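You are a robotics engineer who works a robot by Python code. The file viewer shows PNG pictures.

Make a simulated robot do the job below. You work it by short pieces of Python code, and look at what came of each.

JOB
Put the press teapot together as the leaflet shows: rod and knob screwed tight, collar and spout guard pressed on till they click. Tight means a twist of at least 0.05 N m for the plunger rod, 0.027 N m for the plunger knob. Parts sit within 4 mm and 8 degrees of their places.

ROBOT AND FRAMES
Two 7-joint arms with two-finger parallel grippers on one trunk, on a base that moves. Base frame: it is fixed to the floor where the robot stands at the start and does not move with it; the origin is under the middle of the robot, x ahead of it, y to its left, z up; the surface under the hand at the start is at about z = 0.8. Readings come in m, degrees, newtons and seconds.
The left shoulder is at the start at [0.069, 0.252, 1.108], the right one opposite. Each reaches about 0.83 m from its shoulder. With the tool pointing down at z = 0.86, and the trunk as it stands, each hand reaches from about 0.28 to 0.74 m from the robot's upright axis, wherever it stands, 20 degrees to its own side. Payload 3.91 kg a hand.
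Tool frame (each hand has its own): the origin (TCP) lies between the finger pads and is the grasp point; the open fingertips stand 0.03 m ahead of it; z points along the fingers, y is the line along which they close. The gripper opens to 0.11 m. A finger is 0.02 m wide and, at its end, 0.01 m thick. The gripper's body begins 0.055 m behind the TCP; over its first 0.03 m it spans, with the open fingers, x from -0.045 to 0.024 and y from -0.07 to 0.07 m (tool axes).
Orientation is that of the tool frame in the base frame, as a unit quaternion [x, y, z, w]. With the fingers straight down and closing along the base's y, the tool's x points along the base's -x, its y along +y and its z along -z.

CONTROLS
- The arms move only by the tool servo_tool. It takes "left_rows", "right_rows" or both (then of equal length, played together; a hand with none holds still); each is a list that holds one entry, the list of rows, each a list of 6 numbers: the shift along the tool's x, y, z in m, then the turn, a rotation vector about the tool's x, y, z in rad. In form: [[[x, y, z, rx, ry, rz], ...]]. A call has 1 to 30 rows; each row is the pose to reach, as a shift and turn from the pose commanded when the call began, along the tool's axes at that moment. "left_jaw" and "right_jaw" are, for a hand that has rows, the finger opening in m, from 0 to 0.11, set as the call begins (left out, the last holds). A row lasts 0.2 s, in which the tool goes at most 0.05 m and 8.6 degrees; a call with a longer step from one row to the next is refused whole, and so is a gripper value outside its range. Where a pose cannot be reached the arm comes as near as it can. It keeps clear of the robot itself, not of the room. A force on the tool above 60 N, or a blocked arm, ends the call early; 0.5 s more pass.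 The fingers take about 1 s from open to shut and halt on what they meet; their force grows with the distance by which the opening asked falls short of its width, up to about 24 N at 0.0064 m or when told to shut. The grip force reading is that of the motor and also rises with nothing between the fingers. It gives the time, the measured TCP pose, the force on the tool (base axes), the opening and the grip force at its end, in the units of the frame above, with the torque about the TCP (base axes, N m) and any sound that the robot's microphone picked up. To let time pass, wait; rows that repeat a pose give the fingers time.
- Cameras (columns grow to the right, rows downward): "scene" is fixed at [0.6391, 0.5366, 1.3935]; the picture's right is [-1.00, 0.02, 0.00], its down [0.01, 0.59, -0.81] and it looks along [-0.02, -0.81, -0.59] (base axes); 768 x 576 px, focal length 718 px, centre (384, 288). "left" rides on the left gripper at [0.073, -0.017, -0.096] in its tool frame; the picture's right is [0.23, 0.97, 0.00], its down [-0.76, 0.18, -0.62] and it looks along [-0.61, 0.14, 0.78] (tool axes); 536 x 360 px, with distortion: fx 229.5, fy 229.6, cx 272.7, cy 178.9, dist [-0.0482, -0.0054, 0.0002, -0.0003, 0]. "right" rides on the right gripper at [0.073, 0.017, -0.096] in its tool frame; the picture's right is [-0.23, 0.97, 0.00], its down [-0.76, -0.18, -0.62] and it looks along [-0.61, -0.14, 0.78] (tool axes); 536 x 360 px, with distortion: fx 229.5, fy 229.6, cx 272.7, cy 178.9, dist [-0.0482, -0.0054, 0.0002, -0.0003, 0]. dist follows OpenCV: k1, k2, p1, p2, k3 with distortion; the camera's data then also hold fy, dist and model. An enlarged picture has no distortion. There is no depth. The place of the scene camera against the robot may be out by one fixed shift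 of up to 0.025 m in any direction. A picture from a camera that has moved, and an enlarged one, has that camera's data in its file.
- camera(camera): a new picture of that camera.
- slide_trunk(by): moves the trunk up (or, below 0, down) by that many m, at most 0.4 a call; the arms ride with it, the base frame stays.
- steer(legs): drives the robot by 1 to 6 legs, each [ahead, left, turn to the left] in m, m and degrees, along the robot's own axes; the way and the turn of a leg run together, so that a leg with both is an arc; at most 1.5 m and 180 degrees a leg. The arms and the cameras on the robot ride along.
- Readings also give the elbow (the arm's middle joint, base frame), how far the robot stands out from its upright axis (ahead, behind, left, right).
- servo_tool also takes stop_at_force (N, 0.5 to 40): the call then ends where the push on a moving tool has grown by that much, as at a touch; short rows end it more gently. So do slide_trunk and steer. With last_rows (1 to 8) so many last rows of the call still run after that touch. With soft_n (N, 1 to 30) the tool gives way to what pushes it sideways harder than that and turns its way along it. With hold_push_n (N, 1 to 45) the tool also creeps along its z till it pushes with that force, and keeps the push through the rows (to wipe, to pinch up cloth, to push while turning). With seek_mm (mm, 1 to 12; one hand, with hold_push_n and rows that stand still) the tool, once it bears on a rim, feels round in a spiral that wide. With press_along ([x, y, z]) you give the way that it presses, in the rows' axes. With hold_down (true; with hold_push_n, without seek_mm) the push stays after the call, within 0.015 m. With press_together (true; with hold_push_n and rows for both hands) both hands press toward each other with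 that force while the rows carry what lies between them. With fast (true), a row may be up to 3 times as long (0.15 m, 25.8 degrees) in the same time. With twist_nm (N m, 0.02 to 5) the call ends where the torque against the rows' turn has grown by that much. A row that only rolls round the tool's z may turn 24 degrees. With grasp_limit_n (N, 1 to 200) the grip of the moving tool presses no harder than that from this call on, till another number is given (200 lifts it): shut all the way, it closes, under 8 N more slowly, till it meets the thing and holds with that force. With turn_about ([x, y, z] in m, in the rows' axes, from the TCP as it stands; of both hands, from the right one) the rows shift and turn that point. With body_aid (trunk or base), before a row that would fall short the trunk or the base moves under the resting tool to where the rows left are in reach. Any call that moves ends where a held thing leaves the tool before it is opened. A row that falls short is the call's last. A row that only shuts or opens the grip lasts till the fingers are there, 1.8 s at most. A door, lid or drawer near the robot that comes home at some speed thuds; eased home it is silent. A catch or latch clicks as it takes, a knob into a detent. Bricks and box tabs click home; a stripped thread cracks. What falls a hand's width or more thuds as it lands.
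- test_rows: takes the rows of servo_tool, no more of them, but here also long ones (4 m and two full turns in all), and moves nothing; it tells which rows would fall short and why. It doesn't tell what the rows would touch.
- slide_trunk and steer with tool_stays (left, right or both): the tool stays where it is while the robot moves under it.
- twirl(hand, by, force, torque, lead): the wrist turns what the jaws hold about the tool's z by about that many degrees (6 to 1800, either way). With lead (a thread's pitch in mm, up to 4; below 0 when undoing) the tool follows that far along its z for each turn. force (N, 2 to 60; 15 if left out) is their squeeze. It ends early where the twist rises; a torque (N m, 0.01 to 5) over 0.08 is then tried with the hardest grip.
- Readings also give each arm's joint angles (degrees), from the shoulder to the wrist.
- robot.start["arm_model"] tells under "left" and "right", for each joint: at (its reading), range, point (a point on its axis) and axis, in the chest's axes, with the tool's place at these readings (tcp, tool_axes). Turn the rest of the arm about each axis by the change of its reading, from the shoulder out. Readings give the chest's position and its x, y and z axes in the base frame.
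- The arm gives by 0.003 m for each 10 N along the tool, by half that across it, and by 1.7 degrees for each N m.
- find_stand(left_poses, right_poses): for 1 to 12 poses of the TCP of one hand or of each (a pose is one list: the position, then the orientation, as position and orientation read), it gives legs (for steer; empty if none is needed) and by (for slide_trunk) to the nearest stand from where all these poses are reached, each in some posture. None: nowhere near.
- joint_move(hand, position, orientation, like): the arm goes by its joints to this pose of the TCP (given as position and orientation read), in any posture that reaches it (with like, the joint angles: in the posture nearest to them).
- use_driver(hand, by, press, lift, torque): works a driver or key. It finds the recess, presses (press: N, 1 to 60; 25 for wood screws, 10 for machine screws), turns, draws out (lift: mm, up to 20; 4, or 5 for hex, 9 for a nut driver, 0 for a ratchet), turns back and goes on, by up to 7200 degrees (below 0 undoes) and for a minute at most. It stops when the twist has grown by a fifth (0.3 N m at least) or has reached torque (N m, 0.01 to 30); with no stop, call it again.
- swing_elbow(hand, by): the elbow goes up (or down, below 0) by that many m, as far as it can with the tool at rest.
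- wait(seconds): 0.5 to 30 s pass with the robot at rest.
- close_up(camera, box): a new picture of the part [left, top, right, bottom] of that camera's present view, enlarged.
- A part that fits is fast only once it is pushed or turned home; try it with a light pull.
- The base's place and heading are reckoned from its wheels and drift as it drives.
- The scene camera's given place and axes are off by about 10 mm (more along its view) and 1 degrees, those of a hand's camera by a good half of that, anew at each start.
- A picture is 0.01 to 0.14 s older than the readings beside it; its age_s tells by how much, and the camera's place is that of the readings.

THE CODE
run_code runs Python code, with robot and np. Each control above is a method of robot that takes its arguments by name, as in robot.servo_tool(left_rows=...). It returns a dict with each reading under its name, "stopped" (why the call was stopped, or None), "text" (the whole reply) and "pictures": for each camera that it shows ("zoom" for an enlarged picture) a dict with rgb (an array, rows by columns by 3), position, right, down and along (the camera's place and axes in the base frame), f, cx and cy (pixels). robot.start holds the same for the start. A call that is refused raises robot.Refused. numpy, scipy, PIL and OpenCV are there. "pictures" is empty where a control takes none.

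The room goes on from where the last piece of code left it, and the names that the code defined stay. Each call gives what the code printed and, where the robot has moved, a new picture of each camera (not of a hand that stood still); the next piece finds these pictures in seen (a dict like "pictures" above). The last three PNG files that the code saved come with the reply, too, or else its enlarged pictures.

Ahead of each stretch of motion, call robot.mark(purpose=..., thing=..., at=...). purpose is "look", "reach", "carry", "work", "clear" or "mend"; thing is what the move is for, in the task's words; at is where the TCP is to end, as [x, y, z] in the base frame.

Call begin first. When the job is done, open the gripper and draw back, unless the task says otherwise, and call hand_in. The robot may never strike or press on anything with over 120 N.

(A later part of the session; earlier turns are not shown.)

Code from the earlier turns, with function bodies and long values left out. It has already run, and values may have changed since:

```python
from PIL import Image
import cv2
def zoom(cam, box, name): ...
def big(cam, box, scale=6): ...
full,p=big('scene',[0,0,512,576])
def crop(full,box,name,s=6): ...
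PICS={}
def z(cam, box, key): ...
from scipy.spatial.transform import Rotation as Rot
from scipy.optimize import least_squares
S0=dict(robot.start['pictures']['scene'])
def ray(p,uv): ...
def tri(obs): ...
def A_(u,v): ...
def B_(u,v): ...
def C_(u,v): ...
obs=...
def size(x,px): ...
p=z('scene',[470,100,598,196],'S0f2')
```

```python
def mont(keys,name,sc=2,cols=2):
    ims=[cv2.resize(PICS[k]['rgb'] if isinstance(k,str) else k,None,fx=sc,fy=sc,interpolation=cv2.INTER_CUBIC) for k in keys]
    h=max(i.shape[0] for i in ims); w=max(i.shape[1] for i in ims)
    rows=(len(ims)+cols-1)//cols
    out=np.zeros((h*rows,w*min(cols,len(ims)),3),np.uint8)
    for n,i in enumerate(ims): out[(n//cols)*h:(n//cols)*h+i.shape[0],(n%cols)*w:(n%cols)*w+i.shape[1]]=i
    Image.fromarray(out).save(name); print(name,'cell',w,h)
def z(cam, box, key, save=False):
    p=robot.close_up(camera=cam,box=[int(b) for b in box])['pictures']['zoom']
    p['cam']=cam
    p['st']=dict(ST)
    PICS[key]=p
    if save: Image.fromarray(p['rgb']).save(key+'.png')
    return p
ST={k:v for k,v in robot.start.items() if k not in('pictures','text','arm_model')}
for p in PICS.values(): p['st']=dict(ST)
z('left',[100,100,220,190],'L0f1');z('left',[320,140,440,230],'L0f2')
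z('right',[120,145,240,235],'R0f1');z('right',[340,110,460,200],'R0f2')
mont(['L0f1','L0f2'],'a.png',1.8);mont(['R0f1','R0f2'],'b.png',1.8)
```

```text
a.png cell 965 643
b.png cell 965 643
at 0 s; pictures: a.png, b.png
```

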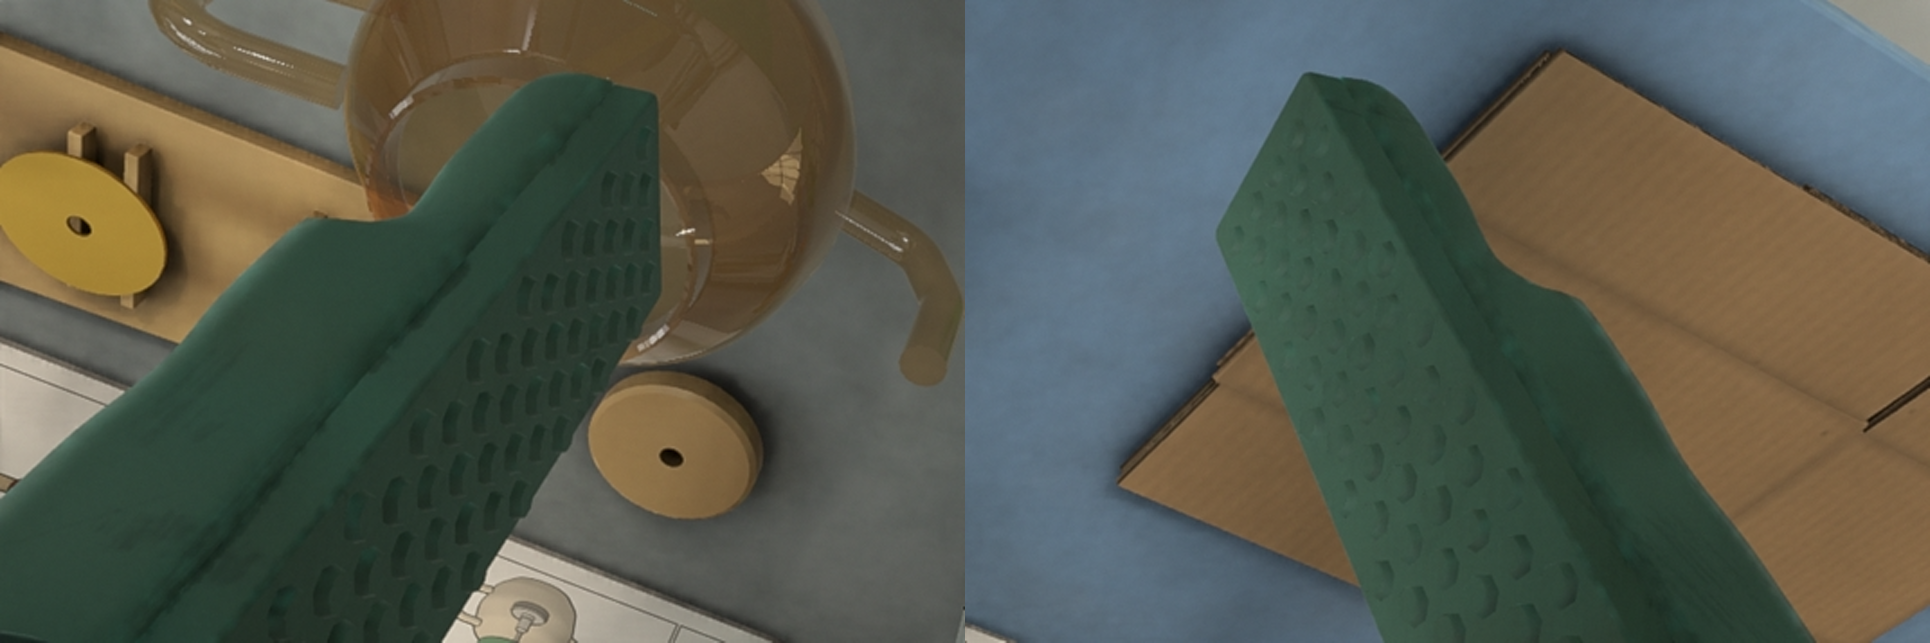

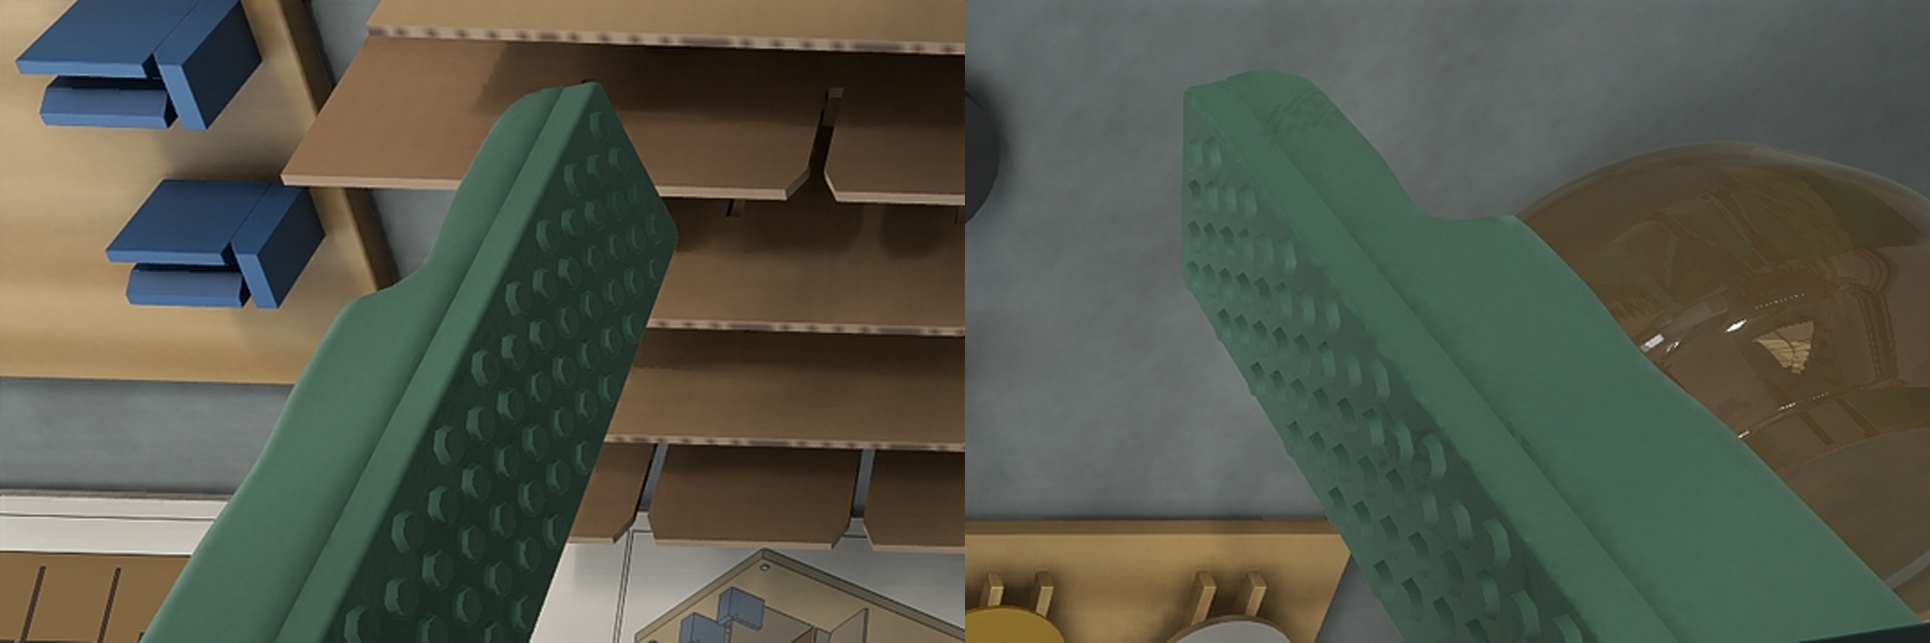

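```python
def toolpose(st,h): return np.array(st[h+'_position'],float),Rot.from_quat(st[h+'_orientation']).as_matrix()
CAL={c:np.zeros(6) for c in('scene','left','right')}
def campose(p,cal=None):
    cal=(cal or CAL)[p['cam']]
    R=np.array([p['right'],p['down'],p['along']]).T
    o=np.array(p['position'])+R@cal[:3]
    return o,R@Rot.from_rotvec(cal[3:]).as_matrix()
def proj(p,X,cal=None):
    o,R=campose(p,cal); c=(np.atleast_2d(X)-o)@R
    x=c[:,0]/c[:,2];y=c[:,1]/c[:,2]
    if 'dist' in p:
        k1,k2,p1,p2,k3=p['dist'];r2=x*x+y*y;s=1+k1*r2+k2*r2*r2
        x,y=x*s+2*p1*x*y+p2*(r2+2*x*x),y*s+p1*(r2+2*y*y)+2*p2*x*y
    return np.c_[x*p['f']+p['cx'],y*p.get('fy',p['f'])+p['cy']]
def ray(p,uv,cal=None):
    o,R=campose(p,cal); d=R@np.array([(uv[0]-p['cx'])/p['f'],(uv[1]-p['cy'])/p['f'],1]); return o,d/np.linalg.norm(d)
def onz(k,uv,zz):
    o,d=ray(PICS[k],uv); return o+d*(zz-o[2])/d[2]
for k,h in(('L0f1','left'),('R0f1','right')):
    P,R=toolpose(ST,h);o,Rc=campose(PICS[k]);print(h,(o-P)@R,R.T@Rc)
fing=[('L0f1','left',(1,-1),(657/1.8,92/1.8)),('L0f1','left',(-1,-1),(660/1.8,300/1.8)),('L0f2','left',(1,1),(340/1.8,69/1.8)),('L0f2','left',(-1,1),(249/1.8,236/1.8)),
('R0f1','right',(1,-1),(599/1.8,80/1.8)),('R0f1','right',(-1,-1),(680/1.8,237/1.8)),('R0f2','right',(1,1),(219/1.8,90/1.8)),('R0f2','right',(-1,1),(218/1.8,280/1.8)),
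('S0f2','left',(-1,-1),(291,499)),('S0f2','left',(1,-1),(441,496))]
def fpt(k,h,s,hw=0.01,tz=0.03):
    st=PICS[k]['st'];P,R=toolpose(st,h);return P+R@np.array([s[0]*hw,s[1]*st[h+'_gripper_width']/2,tz])
for k,h,s,uv in fing: print(k,s,proj(PICS[k],fpt(k,h,s))[0],np.array(uv),PICS[k]['f'])
obs['lid'].append(('L0f1',(671/1.8,457/1.8)));obs['yel'].append(('L0f1',(78.5/1.8,226/1.8)));obs['spout'].append(('L0f1',(923/1.8,366/1.8)))
obs['bc1']=[('S0',A_(686,401)),('L0a',(122,199)),('R0a',(109,233))]
obs['bc2']=[('S0',A_(336,362)),('L0a',(127,271)),('R0a',(103,318))]
obs['bc3']=[('S0',A_(41,886)),('R0a',(352,318))]
obs['cb']=[('S0',A_(551,65)),('L0a',(101,221))]
obs['cb2']=[('S0',A_(1067,127)),('L0a',(88,74)),('R0a',(110,201))]
names=list(obs)
def unpack(x): return {c:x[6*i:6*i+6] for i,c in enumerate(('scene','left','right'))}
def res(x):
    cal=unpack(x);r=[]
    r+=list(cal['scene']/np.array([.015,.015,.02,.012,.012,.012]))
    for h in('left','right'): r+=list(cal[h]/np.array([.003,.003,.004,.007,.007,.007]))
    for k,h,s,uv in fing: r+=list((proj(PICS[k],fpt(k,h,s,x[18]),cal)[0]-uv)/3)
    for i,n in enumerate(names):
        for k,uv in obs[n]: r+=list((proj(PICS[k],x[19+3*i:22+3*i],cal)[0]-uv)/(2 if k[0]=='S' else 1))
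    return np.array(r)
x0=np.r_[np.zeros(18),0.01,np.concatenate([tri(obs[n])[0] for n in names])]
s=least_squares(res,x0,x_scale=0.01);print(s.cost,s.x[18]);CAL=unpack(s.x);print(CAL);print(s.fun[18:38])
for k,o in obs.items(): print(k,*tri(o))
```

```text
left [ 0.0716 -0.0167 -0.0926] [[ 0.2278 -0.7615 -0.6067]
 [ 0.9737  0.1794  0.1404]
 [ 0.0019 -0.6228  0.7824]]
right [ 0.0736  0.0178 -0.0959] [[-0.227  -0.7605 -0.6083]
 [ 0.9739 -0.1776 -0.1414]
 [-0.0006 -0.6245  0.781 ]]
L0f1 (1, -1) [360.4934  64.1662] [365.      51.1111] 877.4
L0f1 (-1, -1) [362.4055 181.1994] [366.6667 166.6667] 877.4
L0f2 (1, 1) [189.9401  52.271 ] [188.8889  38.3333] 882.7
L0f2 (-1, 1) [137.1046 146.6681] [138.3333 131.1111] 882.7
R0f1 (1, -1) [293.4652  29.8948] [332.7778  44.4444] 888.1
R0f1 (-1, -1) [344.7699 122.558 ] [377.7778 131.6667] 888.1
R0f2 (1, 1) [101.8267  29.7184] [121.6667  50.    ] 873.2
R0f2 (-1, 1) [101.0004 142.664 ] [121.1111 155.5556] 873.2
S0f2 (-1, -1) [320.7794 297.6946] [291 499] 4308.9
S0f2 (1, -1) [472.0297 296.1238] [441 496] 4308.9
3634.8142371798813 0.009331487767911128
{'scene': array([ 0.0342, -0.0474,  0.0568, -0.0221, -0.0352,  0.0148]), 'left': array([ 0.0019,  0.0056, -0.0026,  0.0135, -0.0113, -0.0366]), 'right': array([ 0.0027, -0.0018, -0.0025,  0.0041, -0.0443, -0.0014])}
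[ 4.3357 -4.6207  2.9868 -6.9503 -1.0361  3.033  -0.977   1.2184 -0.9142  1.905  -0.5185  0.4752  0.3402  0.122   0.8976 -0.4235 -3.7066 -1.6226
 -0.5442 -2.2838]
stud [ 0.5729 -0.2918  0.8216] [np.float64(5.4), np.float64(9.1), np.float64(5.4)]
knob [ 0.6438 -0.3015  0.8137] [np.float64(3.7), np.float64(8.2), np.float64(4.9)]
yel [ 0.757  -0.2832  0.8087] [np.float64(6.9), np.float64(6.4), np.float64(5.7), np.float64(6.0)]
sil [ 0.7686 -0.2094  0.8146] [np.float64(0.3), np.float64(0.3)]
rodtip [ 0.7353 -0.3243  0.9137] [np.float64(9.3), np.float64(9.3)]
lid [ 0.7875 -0.0857  0.8308] [np.float64(1.1), np.float64(0.8), np.float64(0.4)]
red [0.7575 0.0859 0.8344] [np.float64(3.2), np.float64(3.2)]
collar [0.6589 0.0821 0.827 ] [np.float64(3.8), np.float64(3.8)]
spout [0.6688 0.0074 0.9223] [np.float64(0.4), np.float64(0.2), np.float64(0.4)]
inf [0.8141 0.051  0.9165] [np.float64(1.6), np.float64(1.6)]
bc1 [ 0.6922 -0.3609  0.7942] [np.float64(6.0), np.float64(9.7), np.float64(3.8)]
bc2 [ 0.7764 -0.382   0.7935] [np.float64(5.7), np.float64(7.0), np.float64(1.7)]
bc3 [ 0.8141 -0.1874  0.7972] [np.float64(0.6), np.float64(0.6)]
cb [ 0.7003 -0.3424  0.8756] [np.float64(19.7), np.float64(19.7)]
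cb2 [ 0.5935 -0.3384  0.8613] [np.float64(13.4), np.float64(26.9), np.float64(14.1)]
at 0 s; pictures: none, as the robot has not moved
```

```python
obs.pop('cb');obs['cb2']=[('S0',A_(1067,127)),('L0a',(88,74)),('R0a',(110,201))]
obs.pop('cb2')
names=list(obs)
CAL={c:np.zeros(6) for c in('scene','left','right')}
x0=np.r_[np.zeros(18),0.01,np.concatenate([tri(obs[n])[0] for n in names])]
s=least_squares(res,x0,x_scale=0.01,loss='soft_l1');print(s.cost,s.x[18]);CAL=unpack(s.x);print(CAL);print(s.fun[18:38])
for k,o in obs.items(): print(k,*tri(o))
print(tri([('S0',A_(1067,127)),('L0a',(88,74)),('R0a',(110,201))]))
for uv in [(510,137),(415,576)]: print(onz('S0',np.array(uv)*6,0.78))
```

```text
21.261315686183302 0.009813884539997762
{'scene': array([ 0.001 , -0.0258,  0.0005,  0.0015,  0.0048,  0.0029]), 'left': array([-0.0004,  0.0016, -0.001 , -0.0056,  0.0003, -0.0016]), 'right': array([-0.004 , -0.001 , -0.0041,  0.0053, -0.0055,  0.0013])}
[ 0.0585 -0.2919  0.0026 -0.4273  0.1902  0.4021 -0.2489  0.3926 -0.2671  0.1567  0.2346  0.3313  0.1388 -0.4387 -0.2352 -0.0663  0.2439 -0.1903
 -0.345   0.1419]
stud [ 0.5676 -0.2787  0.826 ] [np.float64(0.1), np.float64(0.1), np.float64(0.0)]
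knob [ 0.6386 -0.2878  0.8185] [np.float64(0.8), np.float64(0.6), np.float64(0.6)]
yel [ 0.7514 -0.2694  0.8116] [np.float64(0.2), np.float64(0.5), np.float64(0.3), np.float64(0.2)]
sil [ 0.7708 -0.194   0.8194] [np.float64(0.2), np.float64(0.2)]
rodtip [ 0.7356 -0.3269  0.9058] [np.float64(0.2), np.float64(0.2)]
lid [ 0.7987 -0.0841  0.8139] [np.float64(0.1), np.float64(0.3), np.float64(0.2)]
red [0.7755 0.0952 0.8125] [np.float64(0.2), np.float64(0.2)]
collar [0.6695 0.0934 0.8077] [np.float64(0.5), np.float64(0.5)]
spout [0.6797 0.0107 0.9053] [np.float64(0.1), np.float64(0.3), np.float64(0.2)]
inf [0.8392 0.0539 0.8939] [np.float64(0.0), np.float64(0.0)]
bc1 [ 0.6852 -0.3453  0.8007] [np.float64(0.2), np.float64(0.6), np.float64(0.5)]
bc2 [ 0.7689 -0.3658  0.7999] [np.float64(3.9), np.float64(7.1), np.float64(3.7)]
bc3 [ 0.8171 -0.1698  0.802 ] [np.float64(0.2), np.float64(0.2)]
(array([ 0.5872, -0.3241,  0.8689]), [np.float64(19.8), np.float64(37.7), np.float64(19.1)])
[ 0.3271 -0.897   0.78  ]
[0.5955 0.1212 0.78  ]
at 0 s; pictures: none, as the robot has not moved
```

```python
obs.pop('bc2');names=list(obs)
x0=np.r_[np.zeros(18),0.01,np.concatenate([tri(obs[n])[0] for n in names])]
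s=least_squares(res,x0,x_scale=0.01,loss='soft_l1');CAL=unpack(s.x);print(s.cost,CAL)
P0={k:tri(o)[0] for k,o in obs.items()}
th=np.linspace(0,2*np.pi,720,endpoint=False)
def circ(x,y,zz,r,t=th): return np.c_[x+r*np.cos(t),y+r*np.sin(t),np.full(len(t),zz)]
def fit_rz(k,xy,pts,z0,r0=0.02):
    def f(q): return [ (np.linalg.norm(onz(k,uv,q[0])[:2]-xy[:2])-q[1])*1000 for uv in pts]
    s=least_squares(f,[z0,r0],x_scale=.01);return s.x,s.fun
D={
'stud':{'top':[A_(1077,552),A_(1287,552),A_(1182,616),A_(1150,492)],'bot':[A_(1182,636),A_(1079,580),A_(1284,580)],'foot':[A_(1182,558),A_(1169,551),A_(1195,551)]},
'knob':{'top':[A_(836,475),A_(915,475),A_(875,453),A_(875,498)],'sh':[A_(822,492),A_(929,492),A_(850,520)],'lo':[A_(823,522),A_(929,522),A_(843,545)]},
'yel':{'top':[A_(278,565),A_(497,553),A_(400,495),A_(375,627)],'bot':[A_(375,632),A_(278,570),A_(497,558)]},
'sil':{'hub':[A_(221,748),A_(305,743),A_(260,773),A_(266,719)],'top':[A_(158,775),A_(375,762),A_(280,700),A_(250,838)],'bot':[A_(250,849),A_(159,786),A_(376,773)]},
'rodtip':{'sh':[A_(433,110),A_(460,109),A_(446,116)],'cone':[A_(455,375),A_(481,374),A_(468,381)],'sl':[A_(440,388),A_(501,386),A_(470,405)],'bot':[A_(446,450),A_(506,447),A_(476,466)]},
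'lid':{'top':[B_(99,760),B_(395,735),B_(270,647),B_(220,846)],'ch':[B_(91,770),B_(220,861),B_(397,740)],'lo':[B_(228,900),B_(401,775),B_(101,825)]},
'red':{'top':[C_(711,800),C_(827,785),C_(775,747),C_(755,838)],'ch':[C_(699,812),C_(755,858),C_(830,795)],'bot':[C_(768,922),C_(840,860),C_(714,885)]},
'collar':{'top':[C_(1153,800),C_(1700,790),C_(1440,553),C_(1300,1011)],'in':[C_(1226,790),C_(1626,775),C_(1435,613),C_(1420,954)],'in2':[C_(1239,800),C_(1613,780),C_(1435,631)],'in3':[C_(1435,646),C_(1241,808),C_(1612,790)]},
'inf':{'top':[C_(86,300),C_(400,85),C_(270,420),C_(573,200)],'fb':[C_(270,447),C_(579,235),C_(93,350)],'in':[C_(290,399),C_(390,128),C_(151,290),C_(514,235)],'bot':[C_(400,797),C_(615,620),C_(270,730)]},
}
for n,d in D.items():
    print(n,P0[n])
    for c,pts in d.items():
        q,f=fit_rz('S0',P0[n],pts,P0[n][2]-0.005);print('   ',c,'z %.4f dia %.1f'%(q[0],2000*q[1]),np.round(f,1))
def fit_xyr(k,pts,zz):
    X=np.array([onz(k,uv,zz)[:2] for uv in pts]);c=X.mean(0)
    s=least_squares(lambda q:(np.linalg.norm(X-q[:2],axis=1)-q[2])*1000,[*c,0.02],x_scale=.01);return s.x,np.round(s.fun,1)
for zz in(0.792,0.796):print('potfloor',zz,fit_xyr('S0',[B_(763,775),B_(1184,765),B_(980,623),B_(970,923)],zz))
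for zz in(0.90,0.91,0.92):print('potrim',zz,fit_xyr('S0',[A_(561,725),A_(997,715),A_(790,583),A_(780,863)],zz))
```

```text
7.388394315592064 {'scene': array([ 0.0013, -0.0262,  0.0016,  0.0012,  0.0047,  0.0028]), 'left': array([-0.0003,  0.0017, -0.0009, -0.0054, -0.0002, -0.001 ]), 'right': array([-0.0042, -0.0011, -0.0041,  0.0049, -0.0043,  0.0002])}
stud [ 0.5674 -0.2785  0.8262]
    top z 0.8027 dia 48.8 [-0.1  0.3 -0.1 -0.1]
    bot z 0.7967 dia 48.4 [ 0.  -0.2  0.1]
    foot z 0.8032 dia 6.2 [ 0.  -0.2  0.2]
knob [ 0.6383 -0.2876  0.8188]
    top z 0.8196 dia 18.0 [ 0.4 -0.  -0.2 -0.2]
    sh z 0.8149 dia 25.0 [ 0.3 -0.3  0. ]
    lo z 0.8067 dia 24.9 [ 0.2 -0.3  0. ]
yel [ 0.7508 -0.269   0.8121]
    top z 0.8116 dia 49.9 [-0.   0.2 -0.  -0.1]
    bot z 0.8103 dia 50.0 [ 0.  0. -0.]
sil [ 0.7703 -0.1936  0.8199]
    hub z 0.8196 dia 17.9 [ 0.1 -0.2  0.1  0. ]
    top z 0.8135 dia 46.0 [ 0.1  0.1 -0.1 -0.1]
    bot z 0.8107 dia 46.4 [ 0.  0. -0.]
rodtip [ 0.7353 -0.3271  0.9056]
    sh z 0.8967 dia 6.2 [-0.1  0.1 -0. ]
    cone z 1.4138 dia 1705.4 [ 0.  0. -0.]
    sl z 1.4138 dia 1705.4 [-0.  0.  0.]
    bot z 1.4138 dia 1705.4 [0. 0. 0.]
lid [ 0.7982 -0.0842  0.8142]
    top z 0.8137 dia 55.3 [-0.2  1.6 -0.5 -0.9]
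    ch z 0.8122 dia 58.6 [-0.1 -0.1  0.2]
    lo z 0.8014 dia 58.2 [-0.  0. -0.]
red [0.775 0.095 0.813]
    top z 0.8131 dia 17.6 [ 0.3  0.4 -0.3 -0.4]
    ch z 0.8116 dia 21.2 [ 0.6  0.4 -1. ]
    bot z 0.7940 dia 20.9 [ 0.4 -1.3  0.9]
collar [0.6692 0.0933 0.8082]
    top z 0.8096 dia 89.1 [-0.1 -0.5  0.2  0.3]
    in z 0.8103 dia 64.3 [ 0.5 -0.1 -0.2 -0.2]
    in2 z 0.8077 dia 60.6 [ 0.4 -0.4 -0. ]
    in3 z 0.8039 dia 60.4 [-0.   0.5 -0.4]
inf [0.8387 0.0536 0.8942]
    top z 0.8978 dia 71.3 [ 1.  -1.2 -1.4  1.6]
    fb z 0.8954 dia 74.9 [-0.1  0.5 -0.3]
    in z 0.8948 dia 55.4 [ 0.1  0.1 -0.1 -0.1]
    bot z 0.7975 dia 58.8 [ 0.  -0.2  0.2]
potfloor 0.792 (array([ 0.657 , -0.0954,  0.0418]), array([ 0.3,  0.3, -0.2, -0.3]))
potfloor 0.796 (array([ 0.6568, -0.0914,  0.0415]), array([ 0.2,  0.3, -0.2, -0.3]))
potrim 0.9 (array([ 0.657 , -0.1026,  0.0408]), array([-0.1, -0.1,  0.1,  0.1]))
potrim 0.91 (array([ 0.6566, -0.0905,  0.04  ]), array([-0.1, -0.1,  0.1,  0.1]))
potrim 0.92 (array([ 0.6562, -0.0784,  0.0392]), array([-0.1, -0.1,  0.1,  0.1]))
at 0 s; pictures: none, as the robot has not moved
```

```python
def Rdown(yaw): return Rot.from_euler('z',yaw,degrees=True)*Rot.from_quat([0,1,0,0])
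def pose(x,y,zz,yaw=-15): return [x,y,zz]+[float(v) for v in Rdown(yaw).as_quat()]
L=[pose(.669,.093,.825),pose(.839,.054,.91),pose(.839,.054,1.06),pose(.657,-.09,1.07),pose(.657,-.09,.93),pose(.798,-.084,.825),pose(.775,.095,.825),pose(.68,.01,.93)]
Rr=[pose(.567,-.279,.83),pose(.567,-.279,.97),pose(.751,-.269,.835),pose(.77,-.194,.84),pose(.735,-.327,.9),pose(.735,-.327,1.0),pose(.657,-.09,1.08),pose(.657,-.09,.94),pose(.638,-.288,.83)]
print(robot.find_stand(left_poses=L,right_poses=Rr)['text'])
for uv in [(510,137),(415,576),(106,490),(262,273),(0,527),(190,574)]: print(uv,onz('S0',np.array(uv)*6,0.792))
# finger profile from hand camera (side face x=+0.01)
def on_toolx(k,h,uv,xx=0.0098):
    P,R=toolpose(PICS[k]['st'],h);o,d=ray(PICS[k],uv);o=(o-P)@R;d=d@R;return o+d*(xx-o[0])/d[0]
for uv in [(1184,90),(1280,70),(1330,105),(1415,212),(1515,217),(1600,310),(1660,368),(1800,500),(1925,620)]:
    print(on_toolx('R0f2','right',((uv[0]-965)/1.8,uv[1]/1.8))*1000-[0,55,0])
z('scene',[384,272,448,320],'t1');z('scene',[256,285,320,333],'t2');z('scene',[232,318,296,366],'t3');z('scene',[262,218,326,266],'t4')
mont(['t1','t2','t3','t4'],'a.png',1)
```

```text
legs: [[0.3, -0.225, 0.0]]
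by: 0.0
(510, 137) [ 0.3333 -0.8693  0.792 ]
(415, 576) [0.596  0.1281 0.792 ]
(106, 490) [0.9181 0.0182 0.792 ]
(262, 273) [ 0.7961 -0.3841  0.792 ]
(0, 527) [1.0122 0.0615 0.792 ]
(190, 574) [0.8102 0.1198 0.792 ]
[ 9.8    -0.1201 29.8041]
[ 9.8     7.8425 29.7939]
[ 9.8     9.091  22.1471]
[9.8    8.3542 4.259 ]
[ 9.8    13.8221  1.1948]
[  9.8     13.4259 -11.1045]
[  9.8     13.551  -17.8729]
[  9.8     13.9415 -30.9591]
[  9.8     14.1409 -40.6188]
a.png cell 768 576
at 0 s; pictures: scene, a.png
```

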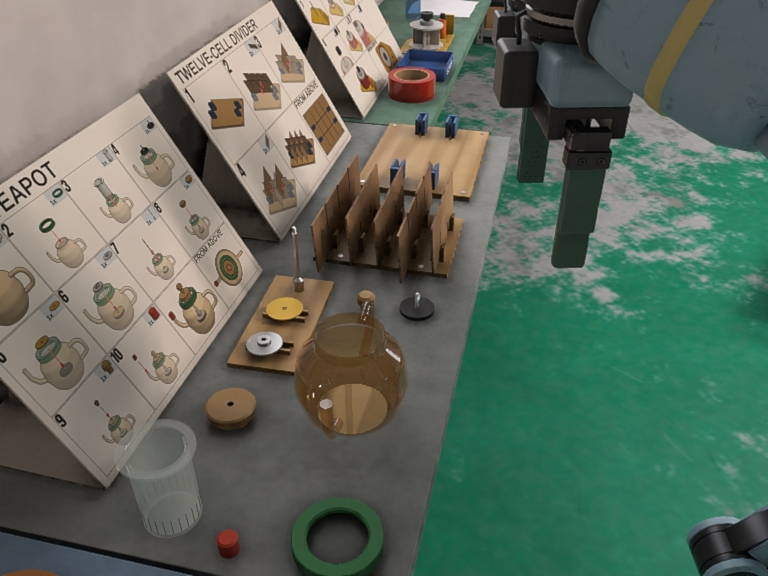

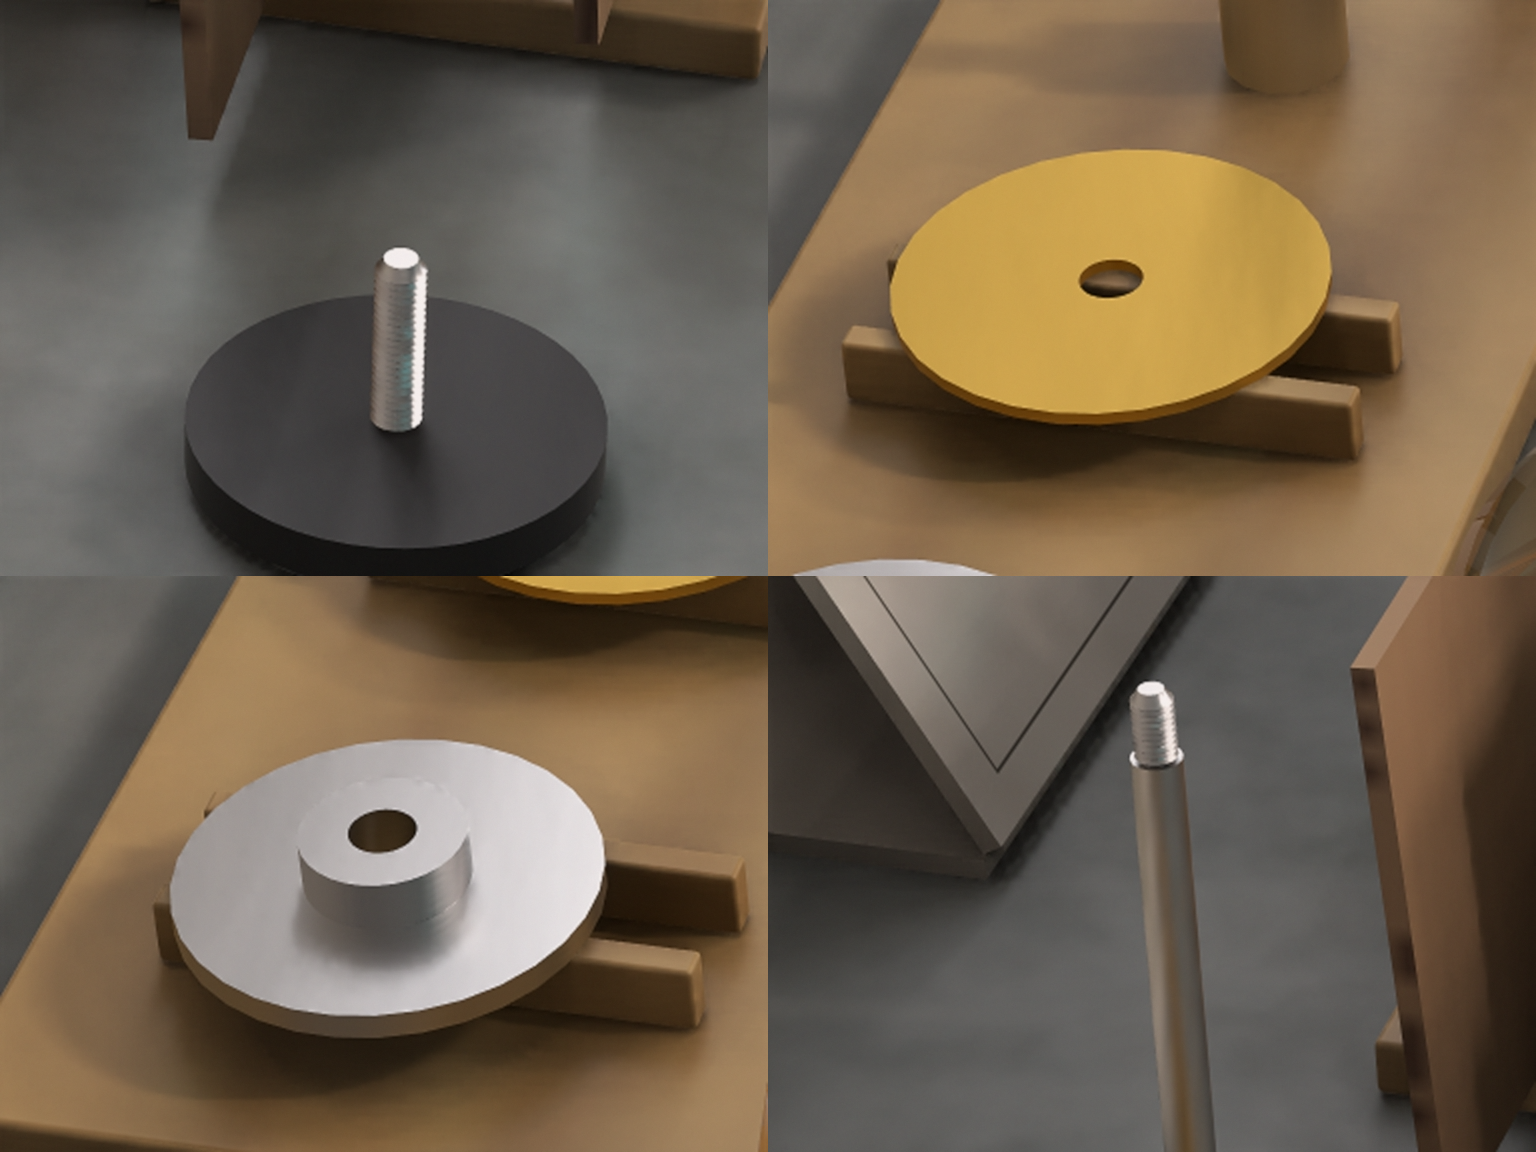

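```python
AM=robot.start['arm_model']
def rodr(a,t):
    K=np.array([[0,-a[2],a[1]],[a[2],0,-a[0]],[-a[1],a[0],0]]);return np.eye(3)+np.sin(t)*K+(1-np.cos(t))*K@K
AMn={h:{k:np.array(v,float) for k,v in AM[h].items()} for h in AM}
def fk(h,q):
    m=AMn[h];R=np.eye(3);t=np.zeros(3);pts=[];axs=[]
    for i in range(7):
        a=m['axis'][i]/np.linalg.norm(m['axis'][i]);p=m['point'][i];pts.append(R@p+t);axs.append(R@a)
        Ri=rodr(a,np.radians(q[i]-m['at'][i]));t=R@(p-Ri@p)+t;R=R@Ri
    return R@m['tcp']+t,R@m['tool_axes'].T,np.array(pts),np.array(axs)
def ik(h,P,R,chest,q0,it=80):
    cp,cR=chest;P=(np.array(P)-cp)@cR;R=cR.T@R;m=AMn[h];lo,hi=m['range'].T;q=np.array(q0,float);mid=(lo+hi)/2;hw=(hi-lo)/2
    for n in range(it):
        p,r,pts,axs=fk(h,q);e=np.r_[P-p,0.3*Rot.from_matrix(R@r.T).as_rotvec()]
        J=np.r_[np.cross(axs,p-pts).T,0.3*axs.T];Ji=J.T@np.linalg.inv(J@J.T+1e-4*np.eye(6))
        g=-((q-mid)/hw)**5*0.15*(n<it-10)
        dq=Ji@e+(np.eye(7)-Ji@J)@g;dq*=min(1,0.2/np.abs(dq).max());q=np.clip(q+np.degrees(dq),lo,hi)
    return q,np.linalg.norm(e),np.minimum(q-lo,hi-q).min(),cp+cR@pts[3]
def chest_at(x,y,hd,dz):
    Rz=Rot.from_euler('z',hd,degrees=True).as_matrix();return np.array([x,y,dz])+Rz@np.array(ST['chest position']),Rz@np.array(ST['chest axes']).T
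for stand in [(0.17,-0.02,-15,0),(0.17,-0.02,-15,0.08),(0.17,-0.1,0,0.08)]:
    print(stand)
    for h,PP in(('left',L),('right',Rr)):
        for p in PP:
            q,e,mg,el=ik(h,p[:3],Rot.from_quat(p[3:]).as_matrix(),chest_at(*stand),AMn[h]['at']);print(' ',h,p[:3],np.round(q),round(e,4),round(mg),np.round(el,2))
```

```text
(0.17, -0.02, -15, 0)
  left [0.669, 0.093, 0.825] [ 109.   52.  -95.  115. -101.   81. -116.] 0.0 29 [0.58 0.38 1.07]
  left [0.839, 0.054, 0.91] [ 121.   33.  -94.   70.  -88.   87. -143.] 0.0 28 [0.63 0.28 1.11]
  left [0.839, 0.054, 1.06] [ 136.   30.  -95.   64.  -79.  100. -146.] 0.0 15 [0.62 0.26 1.19]
  left [0.657, -0.09, 1.07] [ 140.   21.  -91.   92.  -70.   95. -107.] 0.0 20 [0.62 0.21 1.22]
  left [0.657, -0.09, 0.93] [ 126.   22.  -96.   99.  -84.   86. -104.] 0.0 29 [0.63 0.22 1.14]
  left [0.798, -0.084, 0.825] [ 113.   14.  -96.   61.  -92.   80. -132.] 0.0 35 [0.63 0.17 1.07]
  left [0.775, 0.095, 0.825] [ 111.   45.  -95.   90.  -96.   80. -134.] 0.0 35 [0.6  0.35 1.07]
  left [0.68, 0.01, 0.93] [ 125.   39.  -95.  108.  -86.   87. -111.] 0.0 28 [0.62 0.31 1.13]
  right [0.567, -0.279, 0.83] [-49. 147.  60. 113.  90. -64.  77.] 0.0007 0 [ 0.41 -0.51  1.15]
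  right [0.567, -0.279, 0.97] [-34. 144.  68. 114. 107. -76.  72.] 0.0 3 [ 0.38 -0.52  1.22]
  right [0.751, -0.269, 0.835] [-63. 147.  79.  69.  92. -78.  53.] 0.1897 0 [ 0.42 -0.51  1.09]
  right [0.77, -0.194, 0.84] [-63. 147.  80.  70.  91. -79.  61.] 0.2746 0 [ 0.42 -0.51  1.09]
  right [0.735, -0.327, 0.9] [-56. 147.  78.  71.  98. -82.  47.] 0.1104 0 [ 0.42 -0.51  1.13]
  right [0.735, -0.327, 1.0] [-47. 147.  80.  69. 103. -91.  46.] 0.1127 0 [ 0.41 -0.51  1.17]
  right [0.657, -0.09, 1.08] [-37. 147.  86.  88. 114. -90.  81.] 0.2458 0 [ 0.39 -0.5   1.23]
  right [0.657, -0.09, 0.94] [-52. 147.  84.  95.  98. -84.  87.] 0.2458 0 [ 0.41 -0.51  1.15]
  right [0.638, -0.288, 0.83] [-57. 147.  69.  96.  92. -71.  66.] 0.0351 0 [ 0.42 -0.51  1.12]
(0.17, -0.02, -15, 0.08)
  left [0.669, 0.093, 0.825] [ 100.   50.  -96.  109. -109.   75. -117.] 0.0 35 [0.58 0.37 1.11]
  left [0.839, 0.054, 0.91] [ 113.   32.  -95.   68.  -92.   81. -143.] 0.0 29 [0.63 0.27 1.15]
  left [0.839, 0.054, 1.06] [ 128.   32.  -94.   69.  -83.   93. -143.] 0.0 22 [0.63 0.28 1.23]
  left [0.657, -0.09, 1.07] [ 132.   22.  -94.   97.  -78.   89. -105.] 0.0 26 [0.63 0.22 1.26]
  left [0.657, -0.09, 0.93] [ 117.   21.  -99.   98.  -93.   81. -103.] 0.0 34 [0.64 0.21 1.17]
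  left [0.798, -0.084, 0.825] [ 105.   11.  -96.   53.  -96.   74. -136.] 0.0 34 [0.62 0.15 1.1 ]
  left [0.775, 0.095, 0.825] [ 103.   42.  -96.   84. -101.   73. -135.] 0.0 37 [0.6  0.33 1.11]
  left [0.68, 0.01, 0.93] [ 115.   38.  -97.  107.  -95.   82. -111.] 0.0 33 [0.62 0.31 1.17]
  right [0.567, -0.279, 0.83] [-61. 147.  60. 107.  80. -61.  78.] 0.0148 0 [ 0.41 -0.51  1.17]
  right [0.567, -0.279, 0.97] [-42. 145.  63. 115.  98. -69.  75.] 0.0 2 [ 0.4  -0.51  1.27]
  right [0.751, -0.269, 0.835] [-66. 147.  74.  66.  90. -70.  53.] 0.2197 0 [ 0.41 -0.51  1.15]
  right [0.77, -0.194, 0.84] [-66. 147.  76.  67.  88. -72.  61.] 0.3003 0 [ 0.41 -0.51  1.15]
  right [0.735, -0.327, 0.9] [-64. 147.  77.  69.  93. -76.  47.] 0.1268 0 [ 0.42 -0.51  1.17]
  right [0.735, -0.327, 1.0] [-54. 147.  79.  71.  99. -84.  47.] 0.1089 0 [ 0.41 -0.51  1.22]
  right [0.657, -0.09, 1.08] [-46. 147.  85.  93. 105. -86.  85.] 0.2424 0 [ 0.41 -0.51  1.26]
  right [0.657, -0.09, 0.94] [-62. 147.  82.  95.  88. -81.  88.] 0.2574 0 [ 0.42 -0.51  1.18]
  right [0.638, -0.288, 0.83] [-66. 147.  69.  91.  84. -66.  65.] 0.0576 0 [ 0.41 -0.51  1.15]
(0.17, -0.1, 0, 0.08)
  left [0.669, 0.093, 0.825] [ 104.   39. -100.   98. -105.   73. -133.] 0.0 39 [0.51 0.34 1.11]
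  left [0.839, 0.054, 0.91] [ 112.   12.  -94.   45.  -91.   81. -162.] 0.0 10 [0.57 0.19 1.15]
  left [0.839, 0.054, 1.06] [ 126.   13.  -93.   47.  -84.   94. -161.] 0.0 11 [0.57 0.2  1.23]
  left [0.657, -0.09, 1.07] [ 132.   14.  -93.   92.  -78.   89. -118.] 0.0 26 [0.56 0.2  1.26]
  left [0.657, -0.09, 0.93] [ 117.   14.  -99.   92.  -92.   81. -116.] 0.0 34 [0.57 0.2  1.17]
  left [0.798, -0.084, 0.825] [ 104.   -6.  -95.   33.  -96.   75. -154.] 0.0 17 [0.55 0.09 1.1 ]
  left [0.775, 0.095, 0.825] [ 105.   26.  -97.   67.  -97.   73. -152.] 0.0 20 [0.54 0.27 1.11]
  left [0.68, 0.01, 0.93] [ 117.   28.  -98.   97.  -93.   81. -125.] 0.0 34 [0.55 0.28 1.17]
  right [0.567, -0.279, 0.83] [-54. 145.  50. 119.  75. -56. 102.] 0.0 2 [ 0.52 -0.53  1.2 ]
  right [0.567, -0.279, 0.97] [-37. 139.  57. 128.  95. -66.  95.] 0.0 8 [ 0.49 -0.55  1.28]
  right [0.751, -0.269, 0.835] [-66. 147.  70.  77.  90. -67.  67.] 0.0769 0 [ 0.53 -0.51  1.15]
  right [0.77, -0.194, 0.84] [-66. 147.  74.  72.  89. -70.  71.] 0.1828 0 [ 0.53 -0.51  1.15]
  right [0.735, -0.327, 0.9] [-51. 146.  58.  87. 100. -64.  64.] 0.0 1 [ 0.53 -0.52  1.22]
  right [0.735, -0.327, 1.0] [-42. 144.  62.  90. 106. -74.  63.] 0.0 3 [ 0.51 -0.53  1.26]
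  right [0.657, -0.09, 1.08] [-45. 147.  84.  96. 105. -86.  96.] 0.181 0 [ 0.52 -0.51  1.27]
  right [0.657, -0.09, 0.94] [-61. 147.  81.  97.  88. -81.  99.] 0.1931 0 [ 0.53 -0.51  1.18]
  right [0.638, -0.288, 0.83] [-55. 146.  52. 105.  85. -55.  86.] 0.0 1 [ 0.53 -0.52  1.2 ]
at 0 s; pictures: none, as the robot has not moved
```

```python
for stand in [(0.14,-0.18,-22,0),(0.14,-0.18,-22,0.08)]:
    print(stand)
    for p in L+Rr:
        q,e,mg,el=ik('left',p[:3],Rdown(0).as_matrix(),chest_at(*stand),AMn['left']['at']);print(' ',p[:3],np.round(q),round(e,4),round(mg),np.round(el,2))
z('scene',[640,480,768,576],'t1',True)
for t in (0.7,0.8,0.9,1.0,1.1): o,d=ray(PICS['S0'],(688*6,545*6));print(o+d*t)
z('left',[0,120,240,280],'t2',True)
```

```text
(0.14, -0.18, -22, 0)
  [0.669, 0.093, 0.825] [  92.   86.  -78.  117.  -99.   77. -126.] 0.0 27 [0.47 0.32 1.09]
  [0.839, 0.054, 0.91] [ 118.   61.  -89.   76.  -90.   89. -143.] 0.0 26 [0.58 0.21 1.1 ]
  [0.839, 0.054, 1.06] [ 137.   57.  -93.   70.  -85.  105. -145.] 0.0 10 [0.58 0.2  1.17]
  [0.657, -0.09, 1.07] [ 140.   57.  -88.  112.  -72.  103. -100.] 0.0 12 [0.58 0.2  1.18]
  [0.657, -0.09, 0.93] [121.  60. -90. 119. -88.  91. -99.] 0.0 24 [0.58 0.21 1.11]
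  [0.798, -0.084, 0.825] [ 110.   49.  -92.   83.  -95.   80. -123.] 0.0 35 [0.61 0.15 1.07]
  [0.775, 0.095, 0.825] [ 102.   73.  -84.   91.  -95.   80. -139.] 0.0 33 [0.53 0.27 1.07]
  [0.68, 0.01, 0.93] [ 115.   75.  -83.  118.  -89.   93. -115.] 0.0 22 [0.52 0.28 1.1 ]
  [0.567, -0.279, 0.83] [ 114.   25. -100.  110.  -98.   80.  -72.] 0.0 34 [0.63 0.02 1.08]
  [0.567, -0.279, 0.97] [131.  26. -94. 111. -80.  87. -73.] 0.0 28 [0.63 0.02 1.17]
  [0.751, -0.269, 0.835] [ 114.   24.  -96.   74.  -92.   81. -108.] 0.0 34 [0.63 0.01 1.08]
  [0.77, -0.194, 0.84] [ 114.   35.  -95.   81.  -93.   81. -112.] 0.0 34 [0.63 0.08 1.08]
  [0.735, -0.327, 0.9] [ 121.   16.  -96.   69.  -86.   85. -105.] 0.0 30 [ 0.63 -0.04  1.11]
  [0.735, -0.327, 1.0] [ 131.   15.  -96.   66.  -78.   92. -107.] 0.0 23 [ 0.62 -0.04  1.17]
  [0.657, -0.09, 1.08] [ 141.   56.  -88.  111.  -71.  104. -100.] 0.0 11 [0.58 0.2  1.19]
  [0.657, -0.09, 0.94] [123.  60. -90. 119. -87.  92. -99.] 0.0 23 [0.58 0.21 1.12]
  [0.638, -0.288, 0.83] [114.  25. -98.  96. -96.  80. -86.] 0.0 35 [0.63 0.02 1.08]
(0.14, -0.18, -22, 0.08)
  [0.669, 0.093, 0.825] [  84.   81.  -82.  111. -105.   67. -126.] 0.0 33 [0.48 0.3  1.14]
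  [0.839, 0.054, 0.91] [ 108.   60.  -88.   74.  -93.   81. -144.] 0.0 28 [0.58 0.21 1.15]
  [0.839, 0.054, 1.06] [ 127.   60.  -91.   75.  -88.   97. -143.] 0.0 18 [0.58 0.21 1.21]
  [0.657, -0.09, 1.07] [130.  59. -89. 117. -81.  96. -99.] 0.0 19 [0.58 0.21 1.22]
  [0.657, -0.09, 0.93] [110.  59. -92. 118. -98.  84. -99.] 0.0 26 [0.58 0.21 1.16]
  [0.798, -0.084, 0.825] [ 102.   45.  -92.   77.  -99.   73. -125.] 0.0 42 [0.6  0.14 1.11]
  [0.775, 0.095, 0.825] [  94.   69.  -86.   85.  -98.   70. -140.] 0.0 32 [0.54 0.26 1.13]
  [0.68, 0.01, 0.93] [ 104.   74.  -85.  117.  -98.   84. -115.] 0.0 27 [0.52 0.27 1.16]
  [0.567, -0.279, 0.83] [ 104.   24. -102.  104. -108.   77.  -74.] 0.0 38 [0.62 0.01 1.1 ]
  [0.567, -0.279, 0.97] [122.  26. -98. 112. -90.  83. -72.] 0.0 32 [0.63 0.02 1.2 ]
  [0.751, -0.269, 0.835] [ 105.   22.  -96.   68.  -98.   75. -110.] 0.0 40 [ 0.62 -0.    1.11]
  [0.77, -0.194, 0.84] [ 105.   33.  -95.   75.  -98.   75. -114.] 0.0 40 [0.62 0.06 1.11]
  [0.735, -0.327, 0.9] [ 112.   14.  -96.   66.  -93.   80. -106.] 0.0 35 [ 0.62 -0.05  1.14]
  [0.735, -0.327, 1.0] [ 123.   16.  -96.   69.  -85.   87. -105.] 0.0 28 [ 0.63 -0.04  1.21]
  [0.657, -0.09, 1.08] [131.  59. -89. 117. -80.  97. -99.] 0.0 18 [0.58 0.21 1.23]
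  [0.657, -0.09, 0.94] [112.  59. -91. 118. -97.  85. -99.] 0.0 26 [0.58 0.21 1.16]
  [0.638, -0.288, 0.83] [ 105.   23.  -99.   91. -104.   75.  -88.] 0.0 40 [0.62 0.01 1.1 ]
[0.3672 0.16   0.8777]
[0.3286 0.1085 0.8011]
[0.29   0.0571 0.7245]
[0.2514 0.0057 0.6479]
[ 0.2128 -0.0457  0.5713]
at 0 s; pictures: t1.png, t2.png
```

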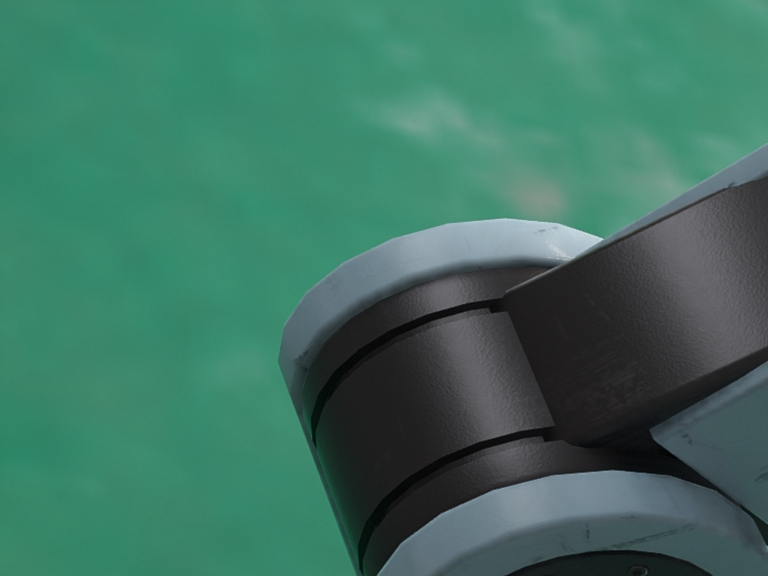

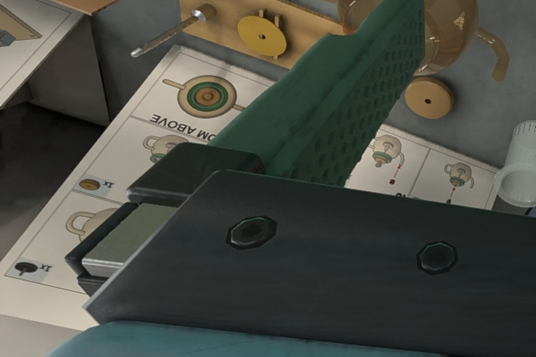

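```python
EPOCH=0
for p in PICS.values(): p['ep']=0
def upd(r,show=True):
    global ST
    ST={k:v for k,v in r.items() if k not in('pictures','text','arm_model')}
    if show: print('\n'.join(l for l in r['text'].split('\n') if not l.startswith(('right_','chest','stands','trunk','robot x')) or show==2))
    return r
def camnow(cam):
    p=robot.camera(camera=cam)['pictures'][cam];p['cam']=cam;p['st']=dict(ST);p['ep']=EPOCH;return p
def zat(cam,X,size,key,p=None):
    p=p or camnow(cam);X=np.array(X,float);o,R=campose(p)
    if (X-o)@R[:,2]<0.02: return None
    d=(X-o)/np.linalg.norm(X-o);a=np.cross(R[:,1],d);a/=np.linalg.norm(a);b=np.cross(d,a)
    uv=proj(p,np.array([X+size/2*(np.cos(t)*a+np.sin(t)*b) for t in th[::45]]))
    H,W=p['rgb'].shape[:2];lo=uv.min(0);hi=uv.max(0)
    box=[max(0,lo[0]),max(0,lo[1]),min(W,hi[0]+1),min(H,hi[1]+1)]
    if box[2]-box[0]<8 or box[3]-box[1]<8: return None
    q=z(cam,box,key);q['ep']=EPOCH;return q
CEN={'stud':([.5674,-.2785,.808],.065),'knob':([.6383,-.2876,.807],.045),'yel':([.7508,-.269,.81],.06),'sil':([.7703,-.1936,.814],.06),'rod':([.7353,-.3271,.853],.12),'lid':([.7982,-.0842,.805],.07),'red':([.775,.095,.803],.04),'collar':([.6692,.0933,.80],.105),'inf':([.8387,.0536,.848],.135),'pot':([.657,-.092,.87],.16),'spout':([.68,.01,.895],.04)}
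for cam,pre in(('scene','S0'),('left','L0'),('right','R0')):
    pp=camnow(cam)
    for n,(X,sz) in CEN.items():
        try:
            q=zat(cam,X,sz,pre+'_'+n,pp); print(pre,n,q and q['f'],end='; ')
        except robot.Refused as e: print(pre,n,e)
robot.mark(purpose='reach',thing='press teapot parts',at=[0.636,-0.304,1.179])
r=upd(robot.steer(legs=[[0.173,-0.149,-22]]),2);EPOCH=1
```

```text
S0 stud 8617.8; S0 knob 11490.4; S0 yel 9401.2; S0 sil 8801.2; S0 rod 4754.6; S0 lid 6781.2; S0 red 9192.3; S0 collar 4545.6; S0 inf 2892.7; S0 pot 2892.7; S0 spout 9848.9; L0 stud 1686.1; L0 knob 2613.4; L0 yel 2613.4; L0 sil 2613.4; L0 rod 1246.6; L0 lid 2613.4; L0 red 2613.4; L0 collar 1659.3; L0 inf 1484.3; L0 pot 903.4; L0 spout 2613.4; R0 stud 2184.4; R0 knob 2613.4; R0 yel 2613.4; R0 sil 2613.4; R0 rod 1399.1; R0 lid 2558.6; R0 red 2613.4; R0 collar 1375.5; R0 inf 1266.0; R0 pot 845.0; R0 spout 2613.4; time: 2.4
left_position: [0.6377, -0.3047, 1.1791]
left_orientation: [0.193, 0.981, 0.0, 0.001]
left_force: [-0.2, 0.7, -0.1]
left_ft_torque: [0.02, 0.02, 0.02]
left_gripper_width: 0.1103
left_gripper_force: 0.1
left_joint angles: [143.3, 16.5, -79.4, 76.6, -70.2, 111.4, -113.9]
left_elbow: [0.5999, -0.0243, 1.2473]
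right_position: [0.4142, -0.6599, 1.0911]
right_orientation: [0.192, 0.981, 0.0, 0.0]
right_force: [0.4, 0.8, -0.2]
right_ft_torque: [-0.01, 0.0, -0.02]
right_gripper_width: 0.1101
right_gripper_force: 0.1
right_joint angles: [7.9, 128.1, 32.2, 110.9, 124.9, -82.8, 36.3]
right_elbow: [0.1111, -0.7129, 1.3013]
trunk travel left (down, up): [-0.373, 0.142]
robot x, y, heading: [0.1397, -0.1755, -22.1]
stands out: [0.555, 0.3, 0.39, 0.586]
chest position: [0.1897, -0.1988, 1.118]
chest axes: [[0.8084, -0.3301, -0.4874], [0.3782, 0.9257, 0.0003], [0.4512, -0.1845, 0.8732]]
at 2 s; pictures: scene, right, left, 080_zoom.png, 081_zoom.png, 082_zoom.png
```

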